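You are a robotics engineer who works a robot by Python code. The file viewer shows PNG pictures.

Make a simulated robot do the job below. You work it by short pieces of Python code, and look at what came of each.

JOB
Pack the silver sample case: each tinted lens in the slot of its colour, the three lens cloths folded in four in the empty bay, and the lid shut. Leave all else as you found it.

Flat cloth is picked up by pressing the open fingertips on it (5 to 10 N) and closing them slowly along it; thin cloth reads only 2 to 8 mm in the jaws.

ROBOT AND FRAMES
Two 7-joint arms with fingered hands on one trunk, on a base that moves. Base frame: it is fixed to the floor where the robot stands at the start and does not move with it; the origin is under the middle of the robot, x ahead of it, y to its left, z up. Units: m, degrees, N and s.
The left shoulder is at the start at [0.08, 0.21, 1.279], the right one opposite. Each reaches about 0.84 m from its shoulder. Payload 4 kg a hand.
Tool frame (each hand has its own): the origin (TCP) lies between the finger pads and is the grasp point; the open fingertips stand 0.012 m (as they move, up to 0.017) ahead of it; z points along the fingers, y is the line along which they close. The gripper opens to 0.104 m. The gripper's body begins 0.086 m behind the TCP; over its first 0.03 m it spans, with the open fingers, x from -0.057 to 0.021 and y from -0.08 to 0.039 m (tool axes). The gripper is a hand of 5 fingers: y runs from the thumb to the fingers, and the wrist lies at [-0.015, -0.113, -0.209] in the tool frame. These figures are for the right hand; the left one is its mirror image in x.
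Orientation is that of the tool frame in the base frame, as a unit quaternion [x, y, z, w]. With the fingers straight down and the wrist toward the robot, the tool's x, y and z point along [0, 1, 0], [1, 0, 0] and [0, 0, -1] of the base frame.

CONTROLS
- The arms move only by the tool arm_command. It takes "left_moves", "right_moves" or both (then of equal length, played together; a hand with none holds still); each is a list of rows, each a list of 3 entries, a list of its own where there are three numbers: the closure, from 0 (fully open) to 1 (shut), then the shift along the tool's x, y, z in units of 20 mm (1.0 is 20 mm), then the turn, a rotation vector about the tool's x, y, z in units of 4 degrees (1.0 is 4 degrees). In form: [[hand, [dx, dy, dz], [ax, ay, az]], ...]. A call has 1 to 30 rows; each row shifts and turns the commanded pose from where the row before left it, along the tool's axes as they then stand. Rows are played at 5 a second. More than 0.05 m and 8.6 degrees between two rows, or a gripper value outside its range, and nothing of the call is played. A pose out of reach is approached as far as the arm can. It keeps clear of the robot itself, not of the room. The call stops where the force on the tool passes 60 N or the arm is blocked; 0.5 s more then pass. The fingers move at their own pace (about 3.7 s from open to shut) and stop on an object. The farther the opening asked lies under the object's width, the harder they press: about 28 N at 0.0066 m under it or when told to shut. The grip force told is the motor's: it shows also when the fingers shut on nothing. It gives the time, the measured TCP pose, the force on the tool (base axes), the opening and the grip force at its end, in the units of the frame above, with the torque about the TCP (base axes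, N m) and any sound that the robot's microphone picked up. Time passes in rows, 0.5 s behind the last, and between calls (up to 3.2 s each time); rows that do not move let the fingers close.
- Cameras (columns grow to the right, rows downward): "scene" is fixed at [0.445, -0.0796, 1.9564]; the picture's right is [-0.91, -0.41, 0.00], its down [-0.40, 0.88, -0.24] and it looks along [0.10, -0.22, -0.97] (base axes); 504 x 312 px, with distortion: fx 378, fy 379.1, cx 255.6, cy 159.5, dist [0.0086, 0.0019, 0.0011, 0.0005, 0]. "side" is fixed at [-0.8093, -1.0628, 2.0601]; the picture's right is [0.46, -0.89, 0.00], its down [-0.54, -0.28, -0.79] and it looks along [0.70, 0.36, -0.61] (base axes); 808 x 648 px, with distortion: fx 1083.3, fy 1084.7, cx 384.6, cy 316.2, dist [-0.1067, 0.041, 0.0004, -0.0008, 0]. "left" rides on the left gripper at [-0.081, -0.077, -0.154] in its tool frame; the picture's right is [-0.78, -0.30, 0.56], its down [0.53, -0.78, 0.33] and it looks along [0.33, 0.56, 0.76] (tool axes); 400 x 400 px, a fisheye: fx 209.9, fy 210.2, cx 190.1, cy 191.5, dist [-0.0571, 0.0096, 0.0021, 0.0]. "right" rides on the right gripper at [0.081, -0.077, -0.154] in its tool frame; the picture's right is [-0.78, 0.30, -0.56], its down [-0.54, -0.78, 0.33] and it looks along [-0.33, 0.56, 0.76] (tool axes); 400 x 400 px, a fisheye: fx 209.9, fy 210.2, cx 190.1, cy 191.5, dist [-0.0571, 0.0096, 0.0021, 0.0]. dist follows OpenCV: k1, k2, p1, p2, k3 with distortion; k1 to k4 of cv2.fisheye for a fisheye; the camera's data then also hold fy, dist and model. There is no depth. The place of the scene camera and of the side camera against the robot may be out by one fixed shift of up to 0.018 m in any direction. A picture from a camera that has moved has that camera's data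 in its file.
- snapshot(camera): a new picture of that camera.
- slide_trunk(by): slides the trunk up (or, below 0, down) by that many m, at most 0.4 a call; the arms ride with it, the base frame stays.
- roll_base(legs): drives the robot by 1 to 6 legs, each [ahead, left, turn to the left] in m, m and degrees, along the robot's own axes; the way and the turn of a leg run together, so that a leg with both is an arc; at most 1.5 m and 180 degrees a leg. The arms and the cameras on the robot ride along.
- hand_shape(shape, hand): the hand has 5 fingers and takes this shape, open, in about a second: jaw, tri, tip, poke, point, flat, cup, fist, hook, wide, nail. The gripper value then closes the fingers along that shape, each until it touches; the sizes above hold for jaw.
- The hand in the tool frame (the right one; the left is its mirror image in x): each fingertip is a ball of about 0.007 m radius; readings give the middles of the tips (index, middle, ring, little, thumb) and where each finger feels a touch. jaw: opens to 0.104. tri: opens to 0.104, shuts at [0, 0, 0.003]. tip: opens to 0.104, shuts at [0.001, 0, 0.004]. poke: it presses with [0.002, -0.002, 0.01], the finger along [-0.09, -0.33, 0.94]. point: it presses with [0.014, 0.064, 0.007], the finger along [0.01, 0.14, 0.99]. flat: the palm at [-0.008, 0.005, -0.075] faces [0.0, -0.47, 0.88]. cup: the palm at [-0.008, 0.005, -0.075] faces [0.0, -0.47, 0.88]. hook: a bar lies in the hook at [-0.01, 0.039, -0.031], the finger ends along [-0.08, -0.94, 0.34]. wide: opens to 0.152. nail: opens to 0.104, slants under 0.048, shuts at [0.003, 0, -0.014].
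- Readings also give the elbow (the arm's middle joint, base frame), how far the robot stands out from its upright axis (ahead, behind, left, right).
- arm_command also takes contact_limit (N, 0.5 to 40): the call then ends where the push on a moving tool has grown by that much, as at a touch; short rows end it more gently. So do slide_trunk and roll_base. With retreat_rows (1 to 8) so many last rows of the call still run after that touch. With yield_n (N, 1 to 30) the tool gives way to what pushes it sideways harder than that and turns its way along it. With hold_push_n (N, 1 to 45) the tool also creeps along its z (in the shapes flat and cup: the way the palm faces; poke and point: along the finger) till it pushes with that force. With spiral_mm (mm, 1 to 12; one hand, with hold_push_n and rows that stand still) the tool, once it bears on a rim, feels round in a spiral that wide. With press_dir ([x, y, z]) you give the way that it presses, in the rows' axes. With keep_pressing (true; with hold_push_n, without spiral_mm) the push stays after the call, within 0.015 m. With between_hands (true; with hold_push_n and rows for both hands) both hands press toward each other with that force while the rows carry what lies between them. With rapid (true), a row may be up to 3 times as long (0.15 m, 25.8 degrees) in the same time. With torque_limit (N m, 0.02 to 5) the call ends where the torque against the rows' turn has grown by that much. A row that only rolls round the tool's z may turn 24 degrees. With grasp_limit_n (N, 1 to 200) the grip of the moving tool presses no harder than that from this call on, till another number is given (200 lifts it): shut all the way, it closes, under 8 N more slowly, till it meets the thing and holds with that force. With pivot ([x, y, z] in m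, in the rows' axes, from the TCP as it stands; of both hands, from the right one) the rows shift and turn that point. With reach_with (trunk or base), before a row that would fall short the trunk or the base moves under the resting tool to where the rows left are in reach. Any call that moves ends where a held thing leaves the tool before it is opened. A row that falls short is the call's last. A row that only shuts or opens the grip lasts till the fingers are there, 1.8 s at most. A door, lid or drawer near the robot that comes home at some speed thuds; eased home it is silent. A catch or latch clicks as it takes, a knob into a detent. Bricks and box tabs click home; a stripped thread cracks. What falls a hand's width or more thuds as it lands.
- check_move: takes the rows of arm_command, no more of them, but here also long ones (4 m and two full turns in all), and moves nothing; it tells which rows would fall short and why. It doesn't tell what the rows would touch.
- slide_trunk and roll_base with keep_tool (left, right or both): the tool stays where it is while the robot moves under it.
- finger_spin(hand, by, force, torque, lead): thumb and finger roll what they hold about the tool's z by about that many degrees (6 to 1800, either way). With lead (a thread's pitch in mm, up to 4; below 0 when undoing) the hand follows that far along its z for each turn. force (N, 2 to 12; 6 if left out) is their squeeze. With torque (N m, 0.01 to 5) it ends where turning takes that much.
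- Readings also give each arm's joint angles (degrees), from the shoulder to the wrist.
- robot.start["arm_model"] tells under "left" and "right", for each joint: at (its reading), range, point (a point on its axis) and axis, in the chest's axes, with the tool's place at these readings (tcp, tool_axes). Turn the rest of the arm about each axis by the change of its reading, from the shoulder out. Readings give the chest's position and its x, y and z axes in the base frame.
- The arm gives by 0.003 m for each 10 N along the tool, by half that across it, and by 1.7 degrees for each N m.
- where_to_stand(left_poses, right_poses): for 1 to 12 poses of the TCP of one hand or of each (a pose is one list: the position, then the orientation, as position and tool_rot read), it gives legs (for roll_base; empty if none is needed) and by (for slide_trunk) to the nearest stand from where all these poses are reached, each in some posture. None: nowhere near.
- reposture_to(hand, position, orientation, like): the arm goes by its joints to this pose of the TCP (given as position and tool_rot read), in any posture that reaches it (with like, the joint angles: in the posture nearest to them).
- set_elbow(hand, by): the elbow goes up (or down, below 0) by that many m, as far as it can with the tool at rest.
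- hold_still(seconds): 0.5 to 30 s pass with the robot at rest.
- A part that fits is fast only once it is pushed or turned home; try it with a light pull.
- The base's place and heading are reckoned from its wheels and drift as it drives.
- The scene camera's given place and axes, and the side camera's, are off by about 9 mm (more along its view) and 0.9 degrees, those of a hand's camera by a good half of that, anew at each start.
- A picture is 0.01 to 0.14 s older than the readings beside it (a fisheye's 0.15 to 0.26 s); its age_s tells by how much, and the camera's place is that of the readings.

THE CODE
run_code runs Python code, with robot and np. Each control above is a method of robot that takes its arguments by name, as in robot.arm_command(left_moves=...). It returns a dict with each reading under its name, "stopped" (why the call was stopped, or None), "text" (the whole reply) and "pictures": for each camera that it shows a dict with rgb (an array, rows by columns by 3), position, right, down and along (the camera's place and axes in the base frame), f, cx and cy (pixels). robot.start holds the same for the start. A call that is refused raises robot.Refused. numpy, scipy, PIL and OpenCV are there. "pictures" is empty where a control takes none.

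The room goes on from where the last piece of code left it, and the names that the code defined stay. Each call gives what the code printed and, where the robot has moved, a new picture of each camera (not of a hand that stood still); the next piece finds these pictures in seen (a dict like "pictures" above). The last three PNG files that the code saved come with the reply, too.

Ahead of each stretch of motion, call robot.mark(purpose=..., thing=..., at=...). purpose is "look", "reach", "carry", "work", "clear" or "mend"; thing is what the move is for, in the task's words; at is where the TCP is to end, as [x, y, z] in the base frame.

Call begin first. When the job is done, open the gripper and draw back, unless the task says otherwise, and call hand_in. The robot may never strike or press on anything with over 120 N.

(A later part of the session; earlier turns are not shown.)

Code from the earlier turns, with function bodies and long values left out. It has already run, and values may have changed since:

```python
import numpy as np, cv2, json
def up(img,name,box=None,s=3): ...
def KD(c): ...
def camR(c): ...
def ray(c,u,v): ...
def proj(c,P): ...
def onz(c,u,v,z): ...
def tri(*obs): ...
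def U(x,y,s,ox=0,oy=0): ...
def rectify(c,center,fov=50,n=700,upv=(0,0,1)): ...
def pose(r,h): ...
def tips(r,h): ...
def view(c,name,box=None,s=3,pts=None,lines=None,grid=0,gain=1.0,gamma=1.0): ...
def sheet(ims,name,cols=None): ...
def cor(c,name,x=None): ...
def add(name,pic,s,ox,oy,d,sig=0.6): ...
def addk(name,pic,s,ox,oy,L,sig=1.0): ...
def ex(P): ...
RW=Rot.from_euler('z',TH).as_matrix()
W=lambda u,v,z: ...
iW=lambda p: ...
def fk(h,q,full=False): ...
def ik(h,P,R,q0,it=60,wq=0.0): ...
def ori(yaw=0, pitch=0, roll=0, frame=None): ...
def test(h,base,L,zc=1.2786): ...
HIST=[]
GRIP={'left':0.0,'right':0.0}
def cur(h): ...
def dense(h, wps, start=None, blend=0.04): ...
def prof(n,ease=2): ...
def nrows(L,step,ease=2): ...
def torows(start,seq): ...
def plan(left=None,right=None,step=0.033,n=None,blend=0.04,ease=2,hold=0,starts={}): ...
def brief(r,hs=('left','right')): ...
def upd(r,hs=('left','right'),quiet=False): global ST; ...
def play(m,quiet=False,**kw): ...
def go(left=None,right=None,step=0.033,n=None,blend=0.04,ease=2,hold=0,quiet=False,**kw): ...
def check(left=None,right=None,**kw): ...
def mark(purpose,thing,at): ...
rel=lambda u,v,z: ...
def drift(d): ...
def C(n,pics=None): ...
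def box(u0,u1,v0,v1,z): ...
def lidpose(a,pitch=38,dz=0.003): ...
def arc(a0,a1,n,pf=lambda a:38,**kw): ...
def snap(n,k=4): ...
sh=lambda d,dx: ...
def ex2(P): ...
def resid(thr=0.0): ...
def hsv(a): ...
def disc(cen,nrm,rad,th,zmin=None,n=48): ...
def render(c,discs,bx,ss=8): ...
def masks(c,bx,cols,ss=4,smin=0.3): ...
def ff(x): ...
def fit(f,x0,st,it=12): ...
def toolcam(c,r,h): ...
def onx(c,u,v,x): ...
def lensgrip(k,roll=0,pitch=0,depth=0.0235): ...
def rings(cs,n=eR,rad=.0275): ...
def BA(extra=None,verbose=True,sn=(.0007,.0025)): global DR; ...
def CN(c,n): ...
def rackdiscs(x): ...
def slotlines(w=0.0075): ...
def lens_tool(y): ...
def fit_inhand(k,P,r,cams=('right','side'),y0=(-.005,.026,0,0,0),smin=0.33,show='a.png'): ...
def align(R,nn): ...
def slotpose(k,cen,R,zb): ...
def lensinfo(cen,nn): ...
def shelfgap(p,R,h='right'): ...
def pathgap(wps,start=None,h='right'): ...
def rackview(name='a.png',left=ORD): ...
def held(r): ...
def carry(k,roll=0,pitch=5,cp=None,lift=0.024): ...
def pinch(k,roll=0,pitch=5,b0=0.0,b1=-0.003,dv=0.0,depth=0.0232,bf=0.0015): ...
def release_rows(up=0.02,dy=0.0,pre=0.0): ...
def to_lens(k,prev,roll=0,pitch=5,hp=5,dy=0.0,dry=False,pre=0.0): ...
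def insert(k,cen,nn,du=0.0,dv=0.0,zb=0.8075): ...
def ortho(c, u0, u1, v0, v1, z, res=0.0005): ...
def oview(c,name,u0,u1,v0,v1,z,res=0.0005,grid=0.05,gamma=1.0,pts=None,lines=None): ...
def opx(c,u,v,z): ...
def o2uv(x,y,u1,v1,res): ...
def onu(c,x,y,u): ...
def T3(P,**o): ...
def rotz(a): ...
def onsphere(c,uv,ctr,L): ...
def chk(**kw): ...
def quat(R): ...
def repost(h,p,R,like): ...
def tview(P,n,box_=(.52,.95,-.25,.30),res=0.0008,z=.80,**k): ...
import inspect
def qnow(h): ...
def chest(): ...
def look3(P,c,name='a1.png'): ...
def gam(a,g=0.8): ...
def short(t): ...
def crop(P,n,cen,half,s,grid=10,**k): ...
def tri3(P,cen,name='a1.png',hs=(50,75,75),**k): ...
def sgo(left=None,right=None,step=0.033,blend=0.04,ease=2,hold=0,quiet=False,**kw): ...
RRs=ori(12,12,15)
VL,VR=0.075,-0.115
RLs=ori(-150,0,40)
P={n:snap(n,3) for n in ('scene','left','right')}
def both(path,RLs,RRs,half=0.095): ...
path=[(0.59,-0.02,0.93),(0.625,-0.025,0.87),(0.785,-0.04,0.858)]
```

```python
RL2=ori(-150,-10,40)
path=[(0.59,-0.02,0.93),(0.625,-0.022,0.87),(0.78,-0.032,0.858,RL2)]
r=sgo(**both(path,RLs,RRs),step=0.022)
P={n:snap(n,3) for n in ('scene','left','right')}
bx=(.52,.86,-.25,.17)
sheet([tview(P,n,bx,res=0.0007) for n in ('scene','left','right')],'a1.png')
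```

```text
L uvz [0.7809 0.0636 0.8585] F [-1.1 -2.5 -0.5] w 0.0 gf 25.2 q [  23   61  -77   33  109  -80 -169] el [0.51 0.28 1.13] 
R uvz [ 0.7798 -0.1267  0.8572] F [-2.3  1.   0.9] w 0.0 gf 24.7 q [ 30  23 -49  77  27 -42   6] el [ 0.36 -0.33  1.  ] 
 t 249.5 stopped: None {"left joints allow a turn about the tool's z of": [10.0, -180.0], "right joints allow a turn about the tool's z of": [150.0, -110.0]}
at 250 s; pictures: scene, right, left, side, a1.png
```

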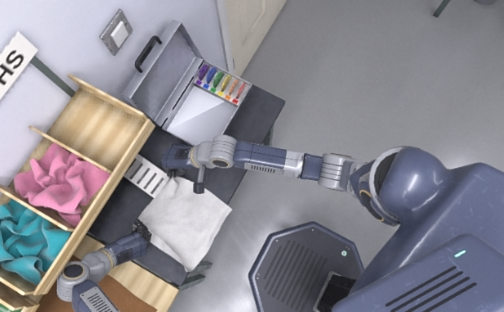

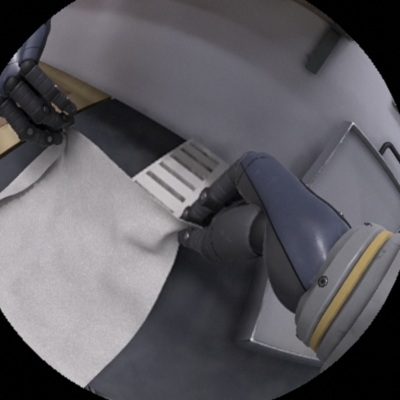

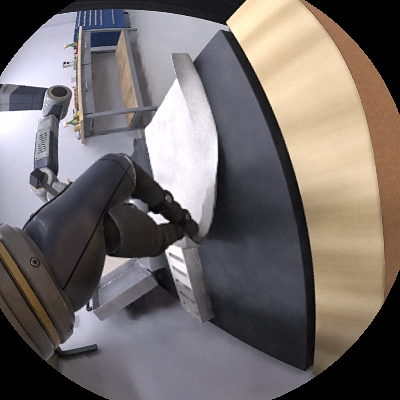

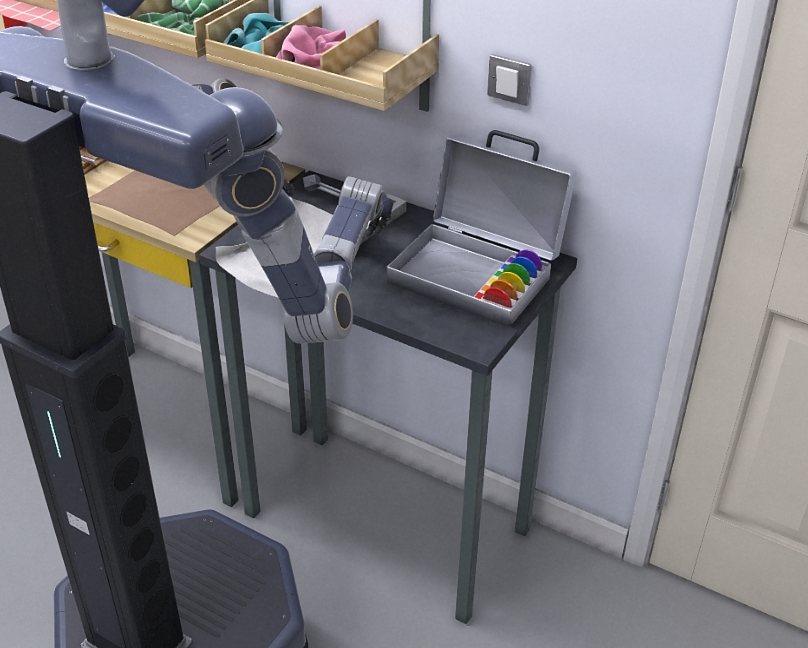

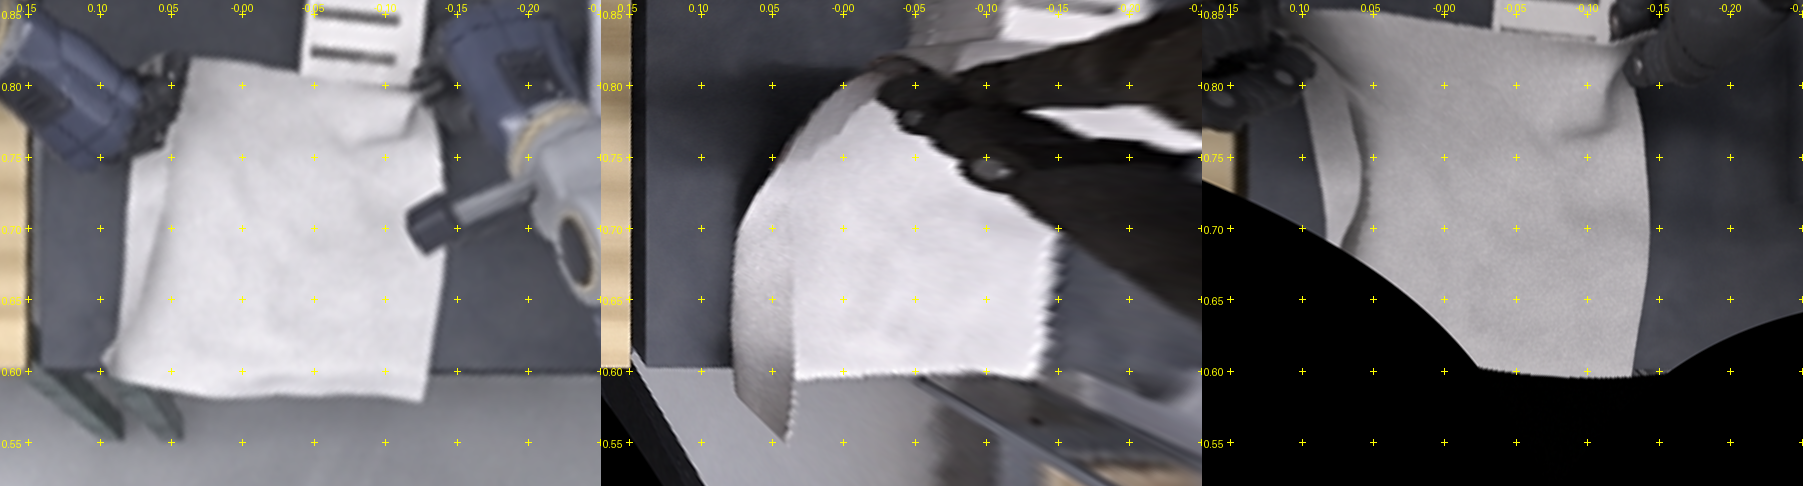

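```python
RRe=ori(12,45,10)
L=[(W(0.735,0.068,0.895),RL2),(W(0.66,0.075,0.885),RLs),(W(0.598,0.080,0.824),RLs)]
R_=[(W(0.735,-0.122,0.895),ori(12,20,14)),(W(0.657,-0.115,0.885),ori(12,33,12)),(W(0.592,-0.110,0.824),RRe)]
mark('work','white lens cloth',R_[-1][0])
r=sgo(left=L,right=R_,step=0.02)
P={n:snap(n,3) for n in ('scene','left','right')}
sheet([tview(P,'scene',bx,res=0.0007),view(C('left',P),None,s=1.5),view(C('right',P),None,s=1.5)],'a1.png')
```

```text
L uvz [0.5974 0.0792 0.825 ] F [-0.5 -2.9  0.3] w 0.0 gf 24.9 q [  60   44  -95   71  100  -80 -157] el [0.36 0.35 1.07] 
R uvz [ 0.5929 -0.1103  0.8249] F [-1.5  2.2  1. ] w 0.0 gf 25.6 q [-46 -27   8  87  42  28 -26] el [ 0.17 -0.37  1.02] 
 t 254.9 stopped: None {"left joints allow a turn about the tool's z of": [50.0, -120.0], "right joints allow a turn about the tool's z of": [140.0, -70.0]}
at 255 s; pictures: scene, right, left, side, a1.png
```

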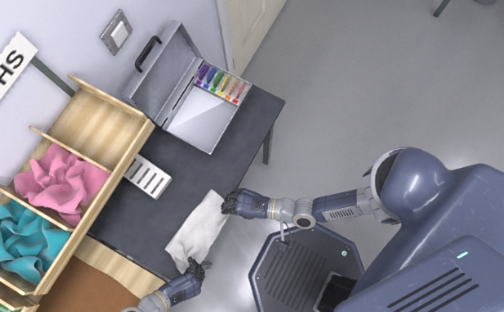

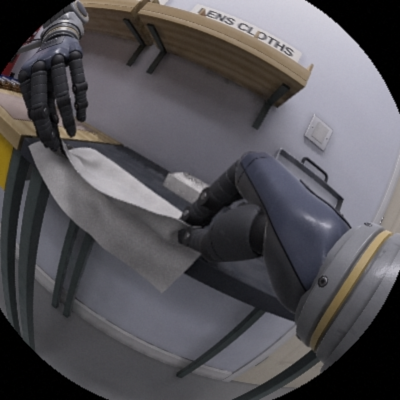

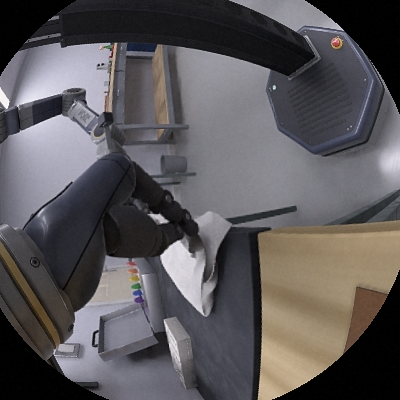

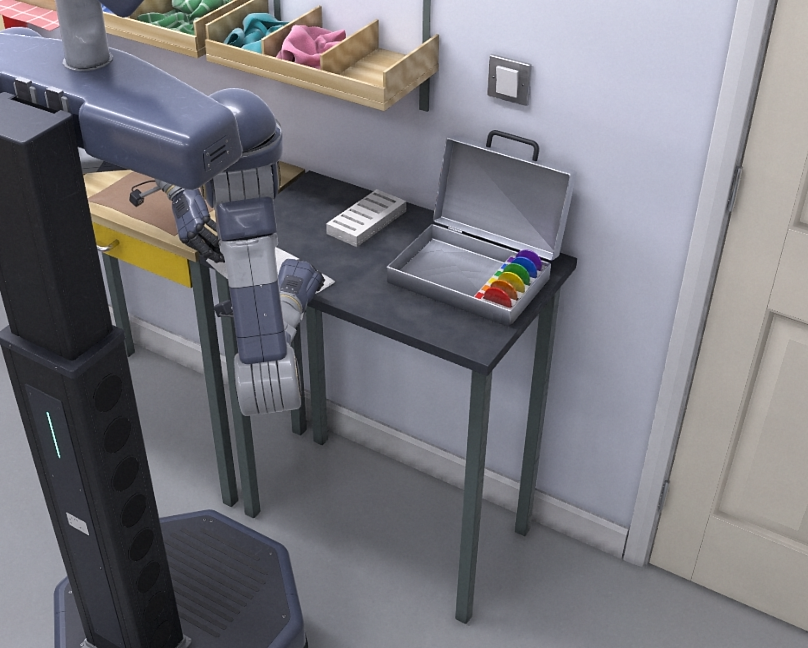

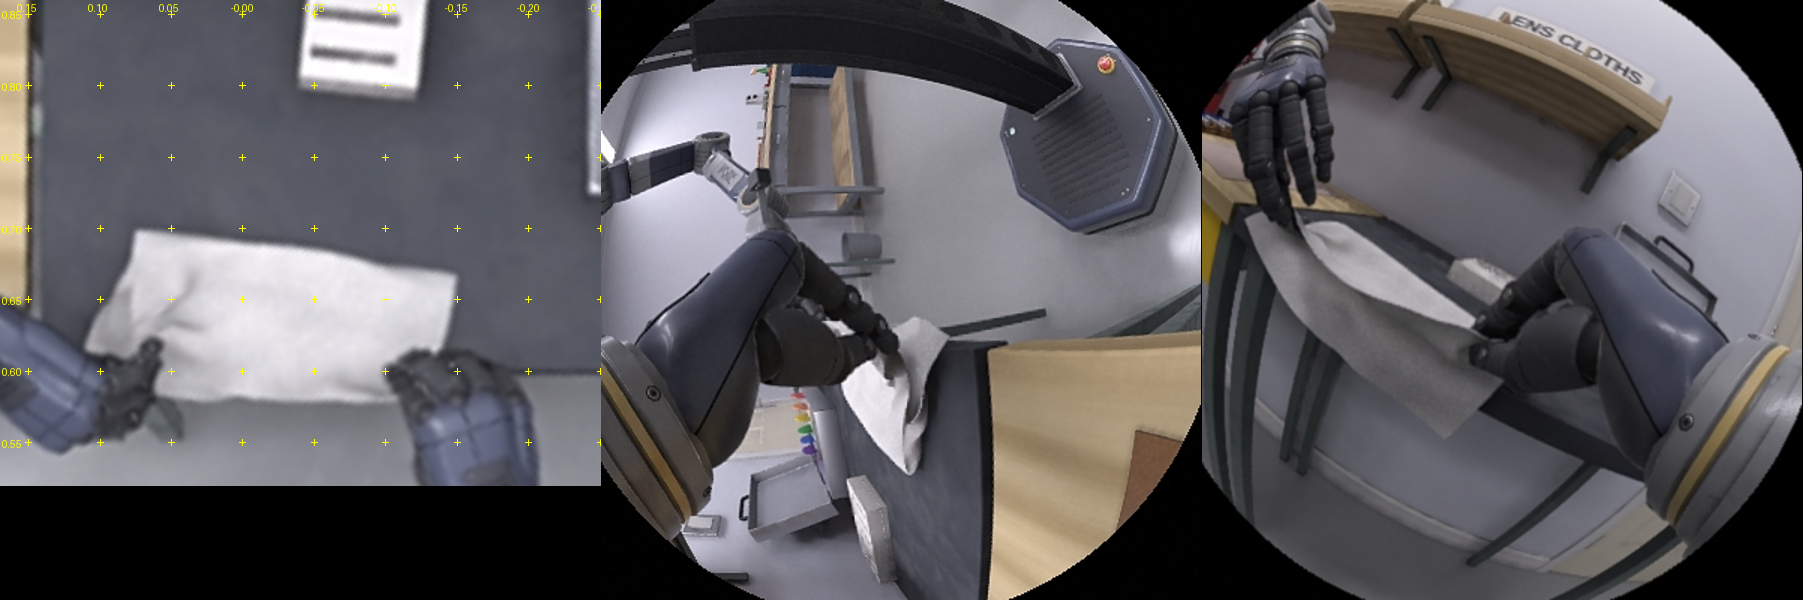

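```python
def onu(c,x,y,u):
    d=ray(c,x,y); o=iW(c['position']); d=RW.T@d
    return o+d*(u-o[0])/d[0]
cr=C('right',P); cl=C('left',P)
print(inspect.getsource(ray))
for q in [(164,292),(110,254),(60,205),(29,146),(201,252)]:
    print(q,[np.round(onu(cr,*q,u),3) for u in (0.575,0.585,0.60)])
sheet([view(cl,None,box=(140,170,260,330),s=5,grid=10),view(cr,None,box=(10,110,230,310),s=4,grid=20)],'a1.png')
```

```text
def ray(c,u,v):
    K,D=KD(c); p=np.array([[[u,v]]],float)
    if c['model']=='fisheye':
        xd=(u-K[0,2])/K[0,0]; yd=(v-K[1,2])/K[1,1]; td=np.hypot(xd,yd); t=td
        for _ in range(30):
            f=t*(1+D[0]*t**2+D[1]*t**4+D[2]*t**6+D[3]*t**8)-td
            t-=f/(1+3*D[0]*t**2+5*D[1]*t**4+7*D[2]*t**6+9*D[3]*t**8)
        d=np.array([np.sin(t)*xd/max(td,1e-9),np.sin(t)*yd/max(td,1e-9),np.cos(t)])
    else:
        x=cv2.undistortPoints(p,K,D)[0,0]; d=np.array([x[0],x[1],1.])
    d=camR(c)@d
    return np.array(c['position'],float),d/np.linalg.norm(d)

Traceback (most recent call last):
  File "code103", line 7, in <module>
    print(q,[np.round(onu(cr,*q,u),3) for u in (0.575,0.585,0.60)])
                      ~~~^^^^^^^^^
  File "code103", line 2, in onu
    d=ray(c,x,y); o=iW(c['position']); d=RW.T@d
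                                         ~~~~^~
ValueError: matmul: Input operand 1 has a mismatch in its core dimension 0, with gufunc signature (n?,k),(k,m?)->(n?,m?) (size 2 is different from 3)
at 255 s; pictures: none, as the robot has not moved
```

```python
def onu(c,x,y,u):
    o,d=ray(c,x,y); o=iW(o); d=RW.T@d
    return o+d*(u-o[0])/d[0]
for q in [(164,292),(110,254),(60,205),(29,146),(201,252)]:
    print(q,[np.round(onu(cr,*q,u),3) for u in (0.575,0.585,0.60)])
sheet([view(cl,None,box=(140,170,260,330),s=5,grid=10),view(cr,None,box=(10,110,230,310),s=4,grid=20)],'a1.png')
```

```text
(164, 292) [array([ 0.575, -0.123,  0.761]), array([ 0.585, -0.125,  0.754]), array([ 0.6  , -0.127,  0.742])]
(110, 254) [array([ 0.575, -0.06 ,  0.767]), array([ 0.585, -0.058,  0.76 ]), array([ 0.6  , -0.055,  0.748])]
(60, 205) [array([0.575, 0.011, 0.778]), array([0.585, 0.018, 0.771]), array([0.6  , 0.028, 0.761])]
(29, 146) [array([0.575, 0.087, 0.809]), array([0.585, 0.099, 0.804]), array([0.6  , 0.116, 0.797])]
(201, 252) [array([ 0.575, -0.13 ,  0.819]), array([ 0.585, -0.132,  0.814]), array([ 0.6  , -0.135,  0.808])]
at 255 s; pictures: a1.png
```

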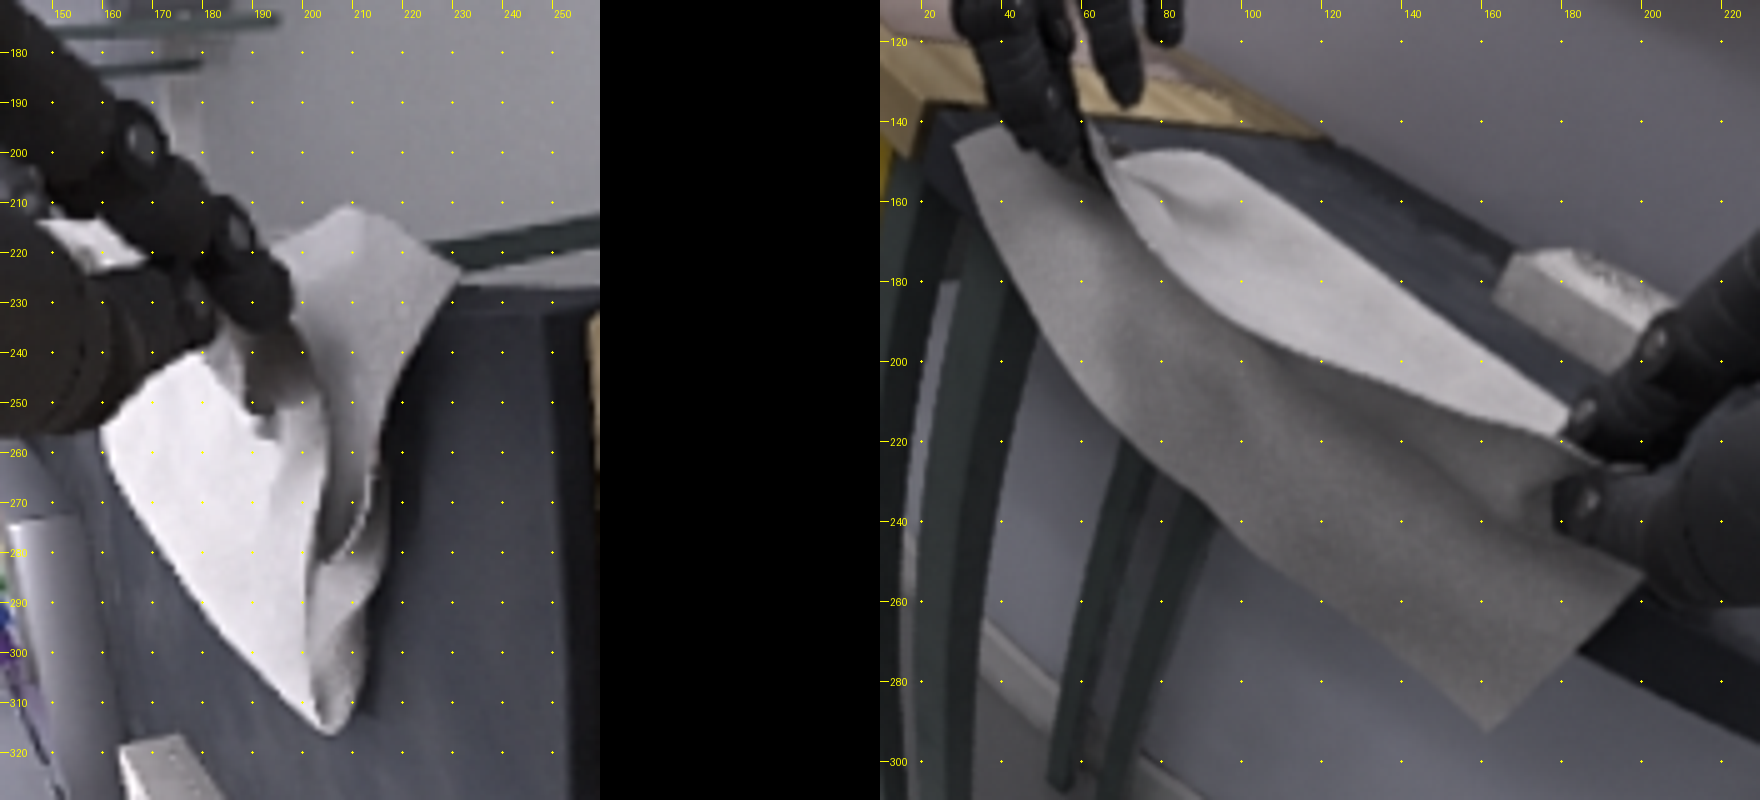

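```python
for o in [(-150,-20,40),(-140,-15,40),(-135,-10,40),(-130,-15,35),(-120,0,35)]:
    R_=ori(*o)
    L=[(W(0.66,0.08,0.875),RLs),(W(0.74,0.08,0.88),None),(W(0.833,0.08,0.826),R_)]
    p=L[-1][0]
    print(o,short(chk(left=L)),'wrist',iW(p+R_@np.array([.015,-.113,-.209])),'cam',iW(p+R_@np.array([-.081,-.077,-.154])))
```

```text
(-150, -20, 40) no(9.. 11|row 9: joint 7 at its end (1 is at the should) wrist [0.8133 0.2105 1.0242] cam [0.7956 0.2444 0.9143]
(-140, -15, 40) OK wrist [0.804  0.216  1.0192] cam [0.7734 0.2402 0.9096]
(-135, -10, 40) OK wrist [0.804  0.2247 1.0128] cam [0.7647 0.2394 0.9043]
(-130, -15, 35) OK wrist [0.7908 0.1971 1.0289] cam [0.7491 0.2206 0.9229]
(-120, 0, 35) OK wrist [0.7963 0.2317 1.0058] cam [0.7375 0.224  0.9057]
at 255 s; pictures: scene, side
```

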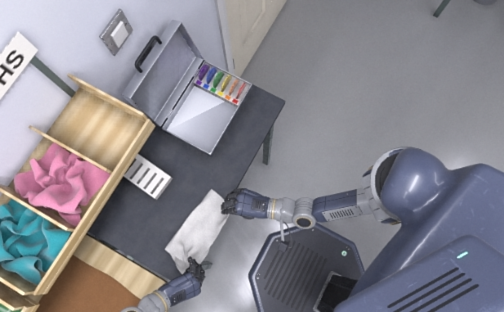

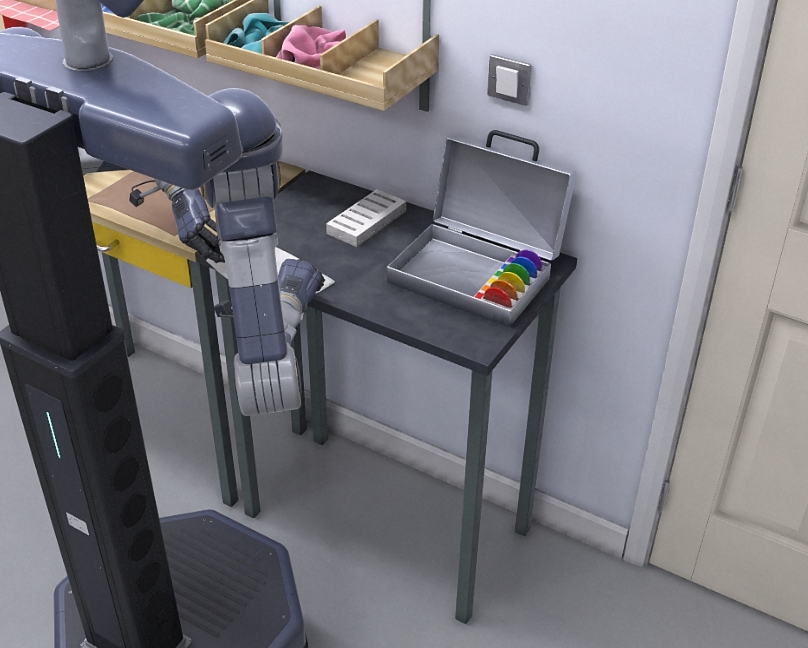

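```python
RL3=ori(-140,-15,40)
L=[(W(0.66,0.08,0.878),RLs),(W(0.745,0.08,0.885),ori(-148,-8,40)),(W(0.835,0.08,0.828),RL3)]
R_=[(W(0.657,-0.11,0.878),ori(12,30,12)),(W(0.745,-0.109,0.89),ori(12,18,14)),(W(0.837,-0.107,0.856),RRs)]
mark('mend','white lens cloth',L[-1][0])
r=sgo(left=L,right=R_,step=0.022)
P={n:snap(n,3) for n in ('scene','left','right')}
bx=(.55,.90,-.25,.17)
sheet([tview(P,'scene',bx,res=0.0007),view(C('left',P),None,s=1.5),view(C('right',P),None,s=1.5)],'a1.png')
```

```text
L uvz [0.8351 0.08   0.828 ] F [-1.1 -0.4 -0.9] w 0.0 gf 24.2 q [  14   59  -53   17   90  -74 -172] el [0.52 0.23 1.11] 
R uvz [ 0.8363 -0.1067  0.855 ] F [-1.   1.5  2.5] w 0.0 gf 24.6 q [  5  29 -21  62  26 -40  -3] el [ 0.41 -0.28  1.01] 
 t 258.5 stopped: None {"left joints allow a turn about the tool's z of": [0.0, -360.0], "right joints allow a turn about the tool's z of": [110.0, -70.0]}
at 258 s; pictures: scene, right, left, side, a1.png
```

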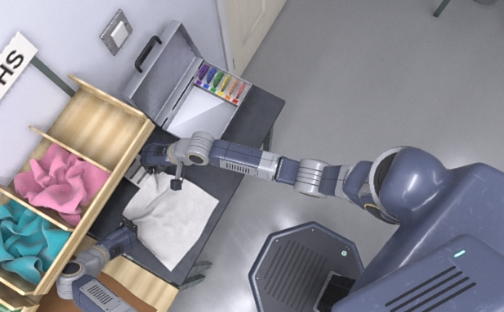

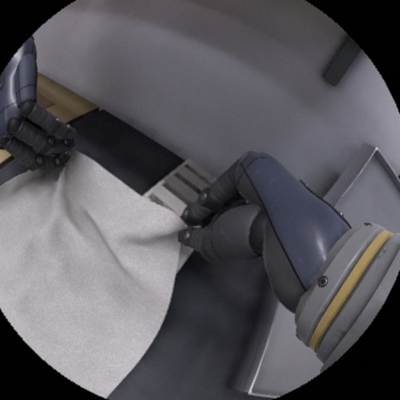

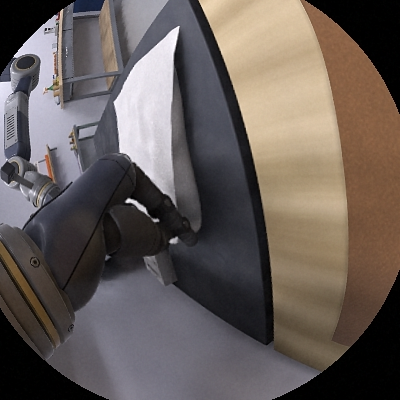

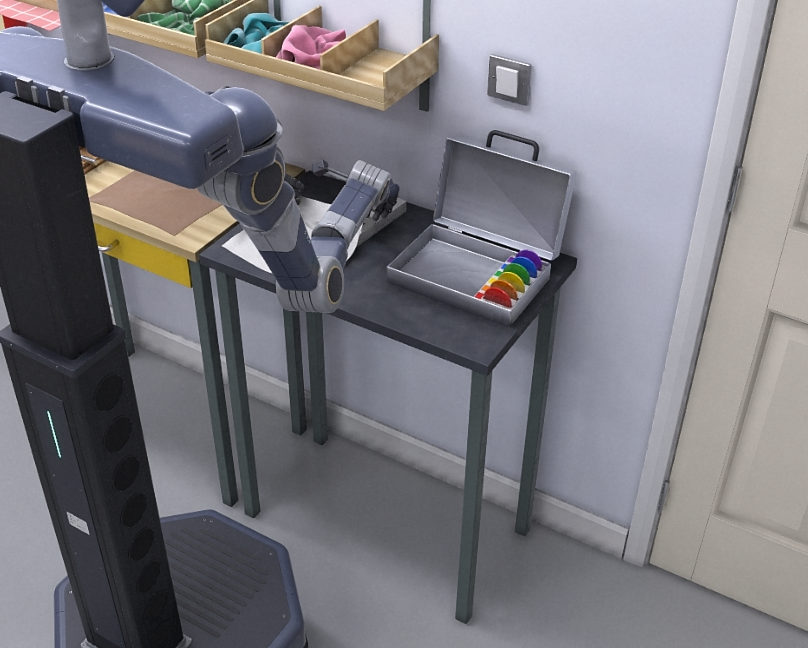

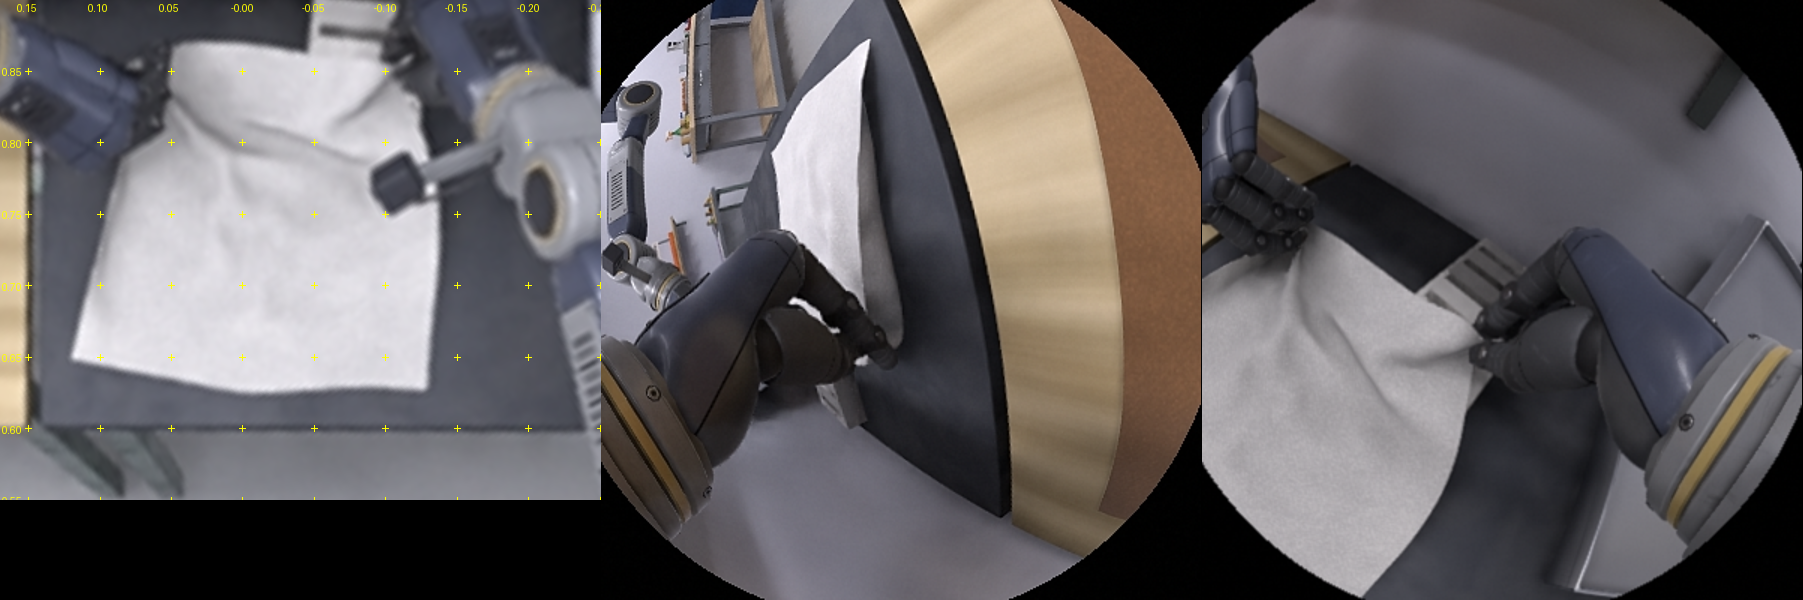

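```python
p0,R0=cur('left')
RLn=ori(-35,8,0)
wl=[(p0-R0[:,2]*0.03+np.array([0,0,0.005]),R0,0.62),(W(0.81,0.115,0.865),ori(-90,20,15),0.62),(W(0.82,0.11,0.855),RLn,0.62)]
print('gap',pathgap(wl,h='left'),chk(left=wl))
mark('mend','white lens cloth corner',wl[-1][0])
if pathgap(wl,h='left')>0.005:
    play({'left_moves':[[0.75,[0,0,0],[0,0,0]]]},quiet=True)
    r=sgo(left=wl,step=0.03)
    P={n:snap(n,3) for n in ('scene','left','right')}
    sheet([tview(P,n,(.70,.93,-.10,.17),res=0.00045,grid=0.02) for n in ('scene','left','right')],'a1.png')
```

```text
gap 0.0239 19 rows: every row is in reach
L uvz [0.8195 0.1105 0.8555] F [-2.4 -1.8 -2.2] w 0.0405 gf 0.1 q [ 35  41 -57  62  55 -47 -32] el [0.42 0.28 1.04] 
 t 264.4 stopped: None {"left joints allow a turn about the tool's z of": [60.0, -140.0]}
at 264 s; pictures: scene, left, side, a1.png
```

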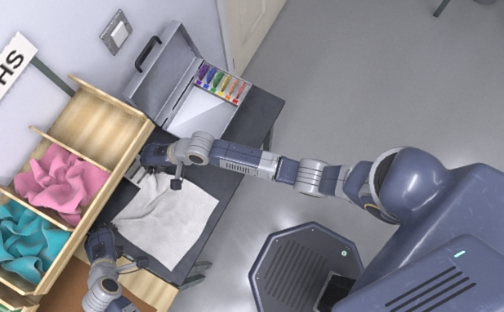

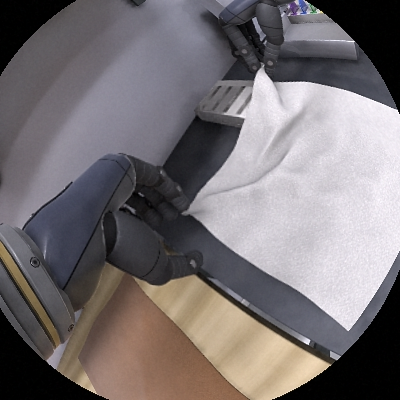

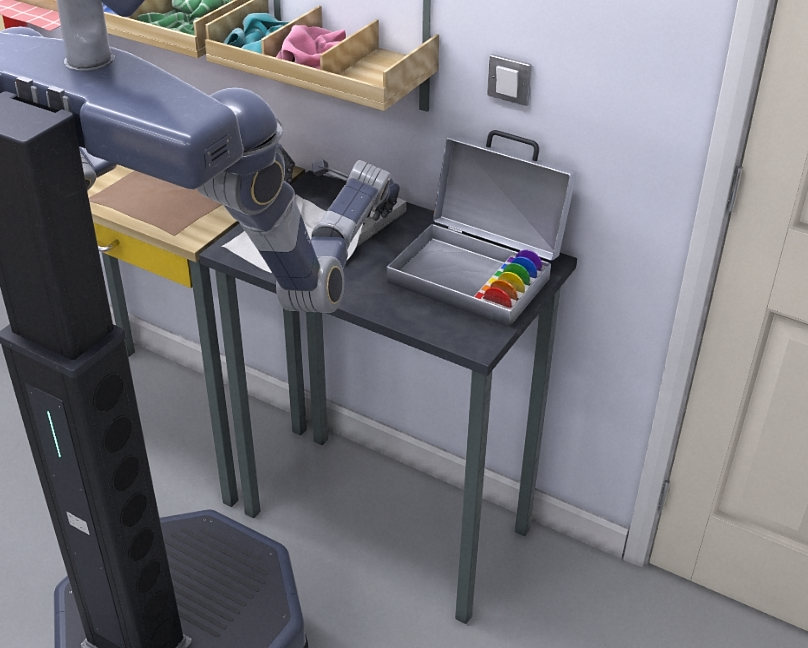

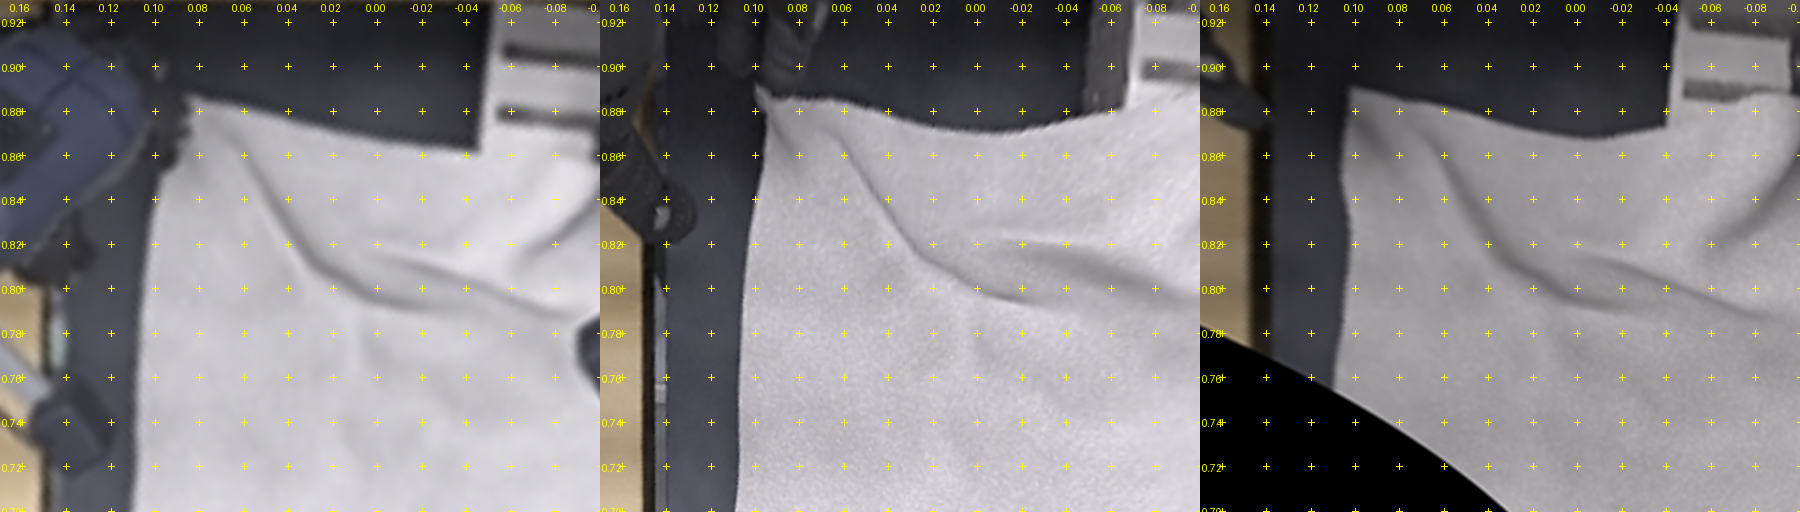

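```python
def tablepinch(h,force=7,g0=None,nstill=4,nclose=5,limit=25):
    g0=GRIP[h] if g0 is None else g0
    rows=[[g0,[0,0,0],[0,0,0]]]*nstill+[[float(g),[0,0,0],[0,0,0]] for g in np.linspace(g0,1,nclose+1)[1:]]+[[1.0,[0,0,0],[0,0,0]]]
    r=robot.arm_command(**{h+'_moves':rows},hold_push_n=force,grasp_limit_n=limit); GRIP[h]=1.0
    return upd(r,(h,))
RLp=ori(-10,0,0); tg=W(0.869,0.084,0.817)
mark('reach','white lens cloth corner',tg)
r=sgo(left=[(tg+np.array([0,0,0.018]),RLp,0.70),(tg,RLp,0.70)],step=0.022,blend=0.015)
print(np.round([iW(t) for t in tips(r,'left')],4))
r=tablepinch('left')
print(np.round([iW(t) for t in tips(r,'left')],4))
P={n:snap(n,3) for n in ('left','right')}
sheet([crop(P,'left',cur('left')[0],70,5),crop(P,'right',cur('left')[0],50,7)],'a1.png')
```

```text
L uvz [0.8692 0.0835 0.8167] F [-0.6 -1.7 -0.7] w 0.0326 gf 0.0 q [ 14  48 -53  43  28 -43  14] el [0.48 0.23 1.07] 
 t 266.7 stopped: None {"left joints allow a turn about the tool's z of": [40.0, -60.0]}
[[0.8893 0.0741 0.8121]
 [0.8943 0.0912 0.8134]
 [0.8964 0.1058 0.8163]
 [0.9026 0.1221 0.8288]
 [0.8467 0.0877 0.8141]]
L uvz [0.8719 0.0843 0.8105] F [0.1 0.8 9.8] w 0.0048 gf 24.8 q [ 13  48 -52  41  28 -40  13] el [0.48 0.22 1.07] {'left_touch': [[-0.0052, 0.009, 0.0112], None, None, None, None]}
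 t 269.8 stopped: None {'left_mean force': [-1.45, -1.7, 5.6], 'right_mean force': [-0.69, 1.85, 2.79], "left joints allow a turn about the tool's z of": [40.0, -60.0]}
[[0.8779 0.0751 0.8069]
 [0.8807 0.0942 0.807 ]
 [0.8813 0.1098 0.8096]
 [0.8857 0.1262 0.8224]
 [0.8697 0.0833 0.8114]]
at 270 s; pictures: scene, left, side, a1.png
```

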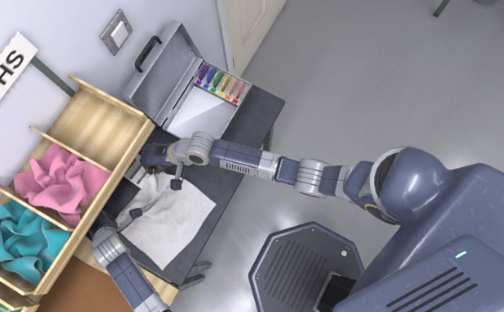

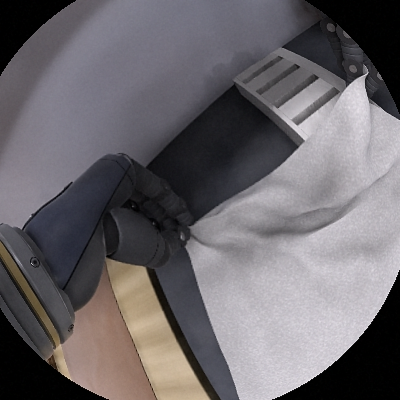

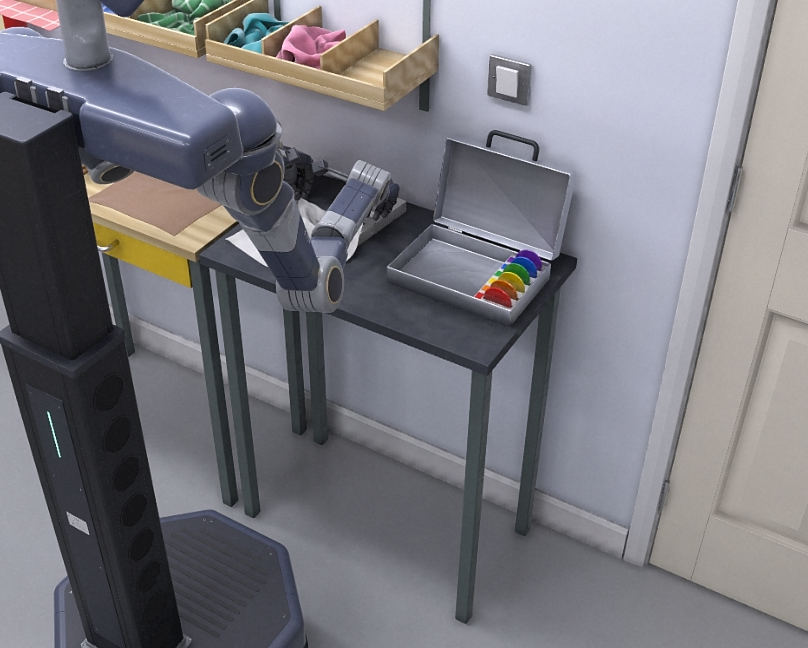

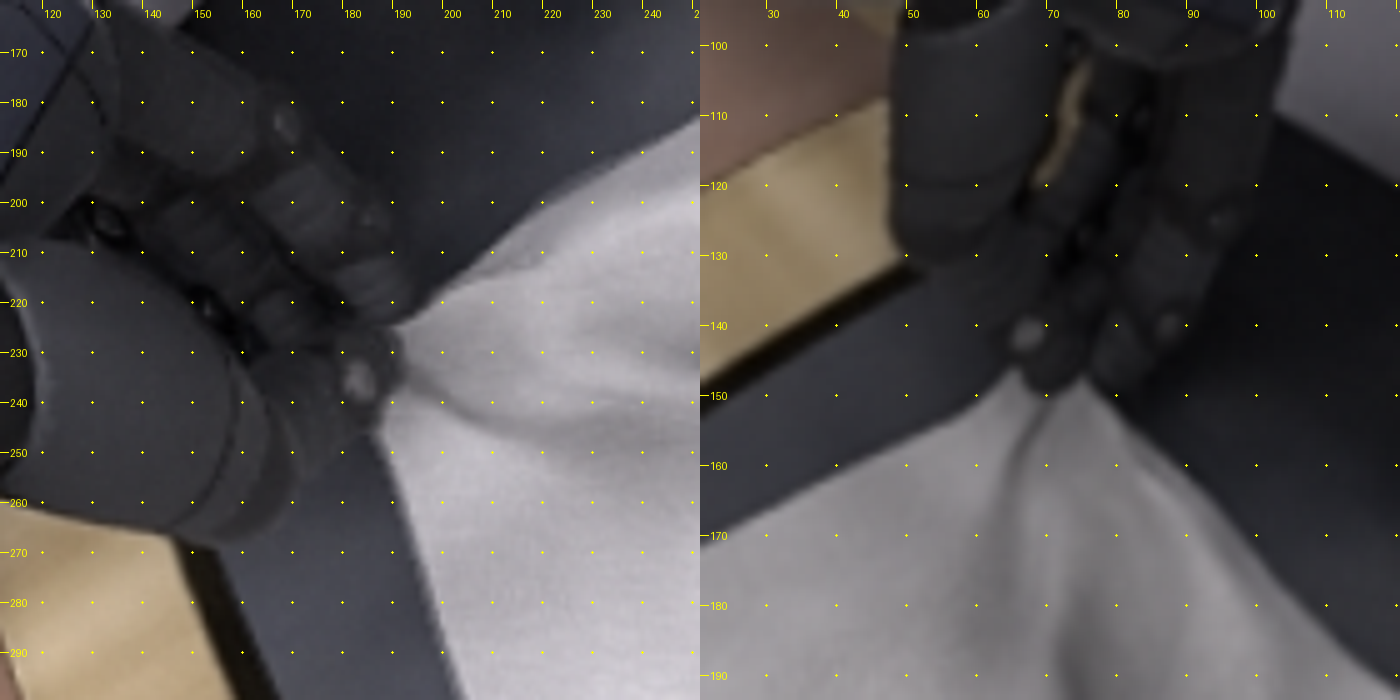

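```python
RLa=ori(-18,15,-5); RRa=ori(14,18,10)
L=[(W(0.862,0.084,0.85),ori(-12,4,0)),(W(0.795,0.088,0.895),RLa)]
R_=[(W(0.825,-0.108,0.875),RRs),(W(0.78,-0.110,0.895),RRa)]
mark('work','white lens cloth',W(0.65,-0.11,0.82))
r=sgo(left=L,right=R_,step=0.02)
P={n:snap(n,3) for n in ('scene','left','right')}
bx=(.57,.87,-.20,.17)
sheet([tview(P,n,bx,res=0.0006,grid=0.02) for n in ('scene','left','right')],'a1.png')
```

```text
L uvz [0.793  0.0873 0.8905] F [-1.2 -1.2 -2.8] w 0.0 gf 24.9 q [ 41  29 -58  81  31 -46  -3] el [0.37 0.26 1.01] 
R uvz [ 0.7797 -0.1102  0.8952] F [-0.1  1.1 -0.2] w 0.0 gf 25.2 q [  7  16 -21  84  17 -45  -1] el [ 0.34 -0.28  0.99] 
 t 272.8 stopped: stopped in row 9 (left hand): the held thing left the tool; the commanded pose is now the measured one {"left joints allow a turn about the tool's z of": [130.0, -180.0], "right joints allow a turn about the tool's z of": [180.0, -170.0], 'stopped in row 9 (left hand)': 'the held thing left the tool; the commanded pose is now the measured one'}
at 273 s; pictures: scene, right, left, side, a1.png
```

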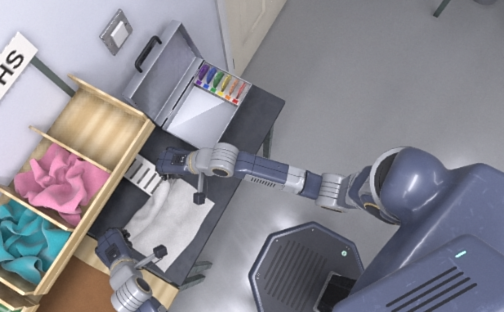

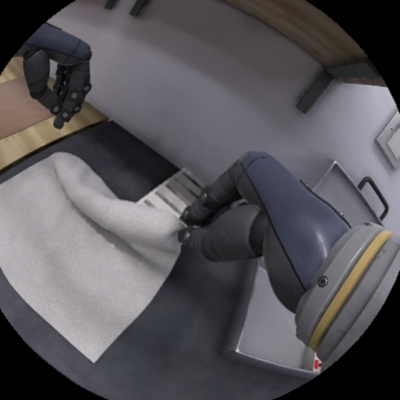

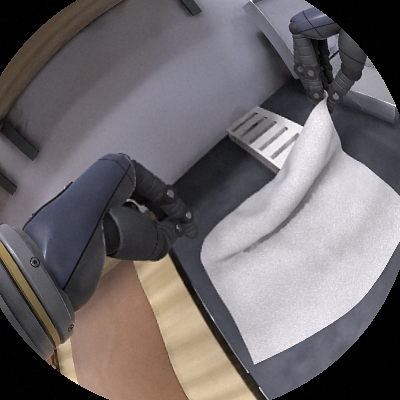

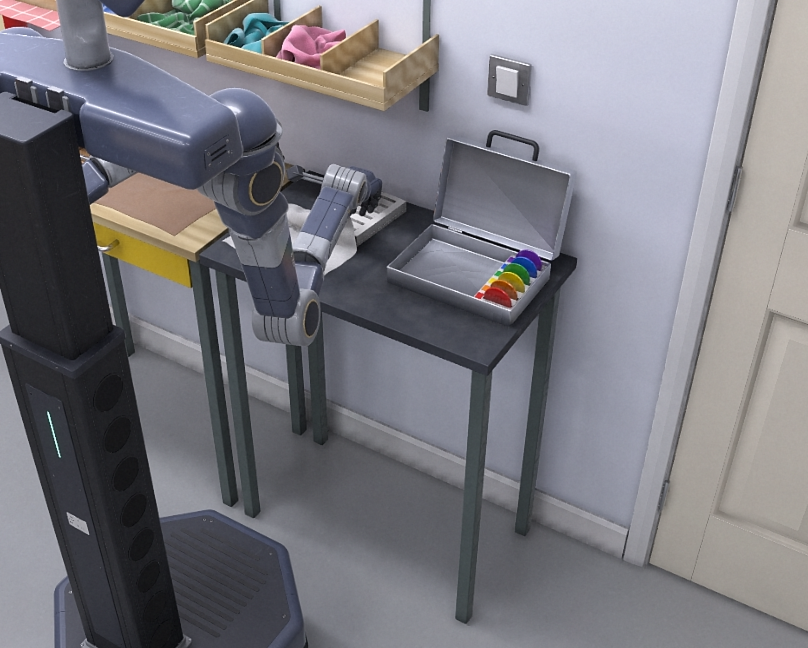

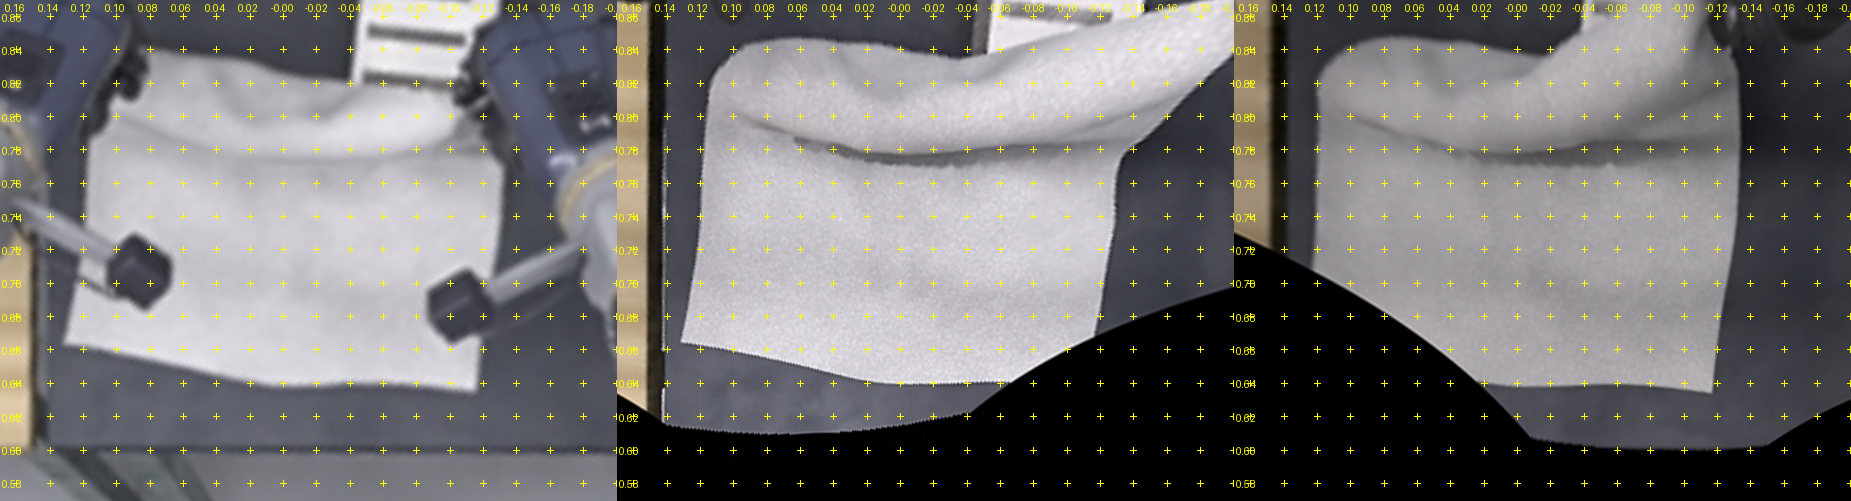

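```python
cenA=W(0.83,0.06,0.805)
sheet([gam(rectify(C('left',P),cenA,fov=50,n=800),1.2),gam(rectify(C('right',P),cenA,fov=45,n=800),1.2)],'a1.png')
for r_ in HIST[-3:]: print(r_['text'][:600],'\n')
```

```text
clock: 266.7
left_position: [0.8731, 0.0146, 0.8167]
left_tool_rot: [0.79, 0.614, 0.001, -0.001]
left_force: [-0.7, -1.7, -0.7]
left_wrist_torque: [0.31, -0.06, 0.31]
left_width: 0.0326
left_finger_force: 0.0
left_shape: jaw
left_fingertips: [[-0.0059, 0.0214, 0.0046], [0.0118, 0.0234, 0.0033], [0.0266, 0.023, 0.0005], [0.0437, 0.0264, -0.012], [0.0003, -0.0229, 0.0026]]
left_joint angles: [14.0, 47.7, -52.7, 42.9, 28.2, -42.7, 13.8]
left_elbow: [0.496, 0.188, 1.068]
right_position: [0.8256, -0.1728, 0.8553]
right_tool_rot: [0.641, 0.75, 0.164, -0.028]
right_force: [-0.8, 2.3, 2.5]
right_wrist 

clock: 269.8
left_position: [0.8758, 0.0152, 0.8105]
left_tool_rot: [0.79, 0.614, 0.004, 0.005]
left_force: [0.2, 0.8, 9.8]
left_mean force: [-1.45, -1.7, 5.6]
left_wrist_torque: [0.18, -0.25, 0.19]
left_width: 0.0048
left_finger_force: 24.8
left_shape: jaw
left_fingertips: [[-0.0081, 0.0075, 0.0037], [0.0112, 0.007, 0.0036], [0.0267, 0.005, 0.001], [0.0436, 0.0067, -0.0118], [-0.0014, -0.0019, -0.0009]]
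left_touch: [[-0.0052, 0.009, 0.0112], -, -, -, -]
left_joint angles: [13.2, 47.7, -52.2, 40.7, 28.5, -40.4, 13.2]
left_elbow: [0.496, 0.185, 1.068]
right_position: [0.8255, -0.1727, 0.8553]
r 

clock: 272.8
left_position: [0.7974, 0.0244, 0.8905]
left_tool_rot: [0.828, 0.545, 0.035, 0.125]
left_force: [-1.3, -1.1, -2.8]
left_wrist_torque: [0.02, -0.23, 0.4]
left_width: 0.0
left_finger_force: 24.9
left_shape: jaw
left_fingertips: [[-0.0073, -0.0047, -0.0001], [0.0111, 0.0127, 0.0061], [0.0269, 0.0001, 0.0009], [0.0428, 0.0029, -0.0119], [0.0025, 0.0092, -0.0046]]
left_joint angles: [40.7, 28.6, -57.9, 81.4, 31.0, -45.8, -3.1]
left_elbow: [0.386, 0.23, 1.011]
right_position: [0.7686, -0.1714, 0.8952]
right_tool_rot: [0.627, 0.759, 0.174, 0.031]
right_force: [0.0, 1.1, -0.2]
right_wrist
at 273 s; pictures: a1.png
```

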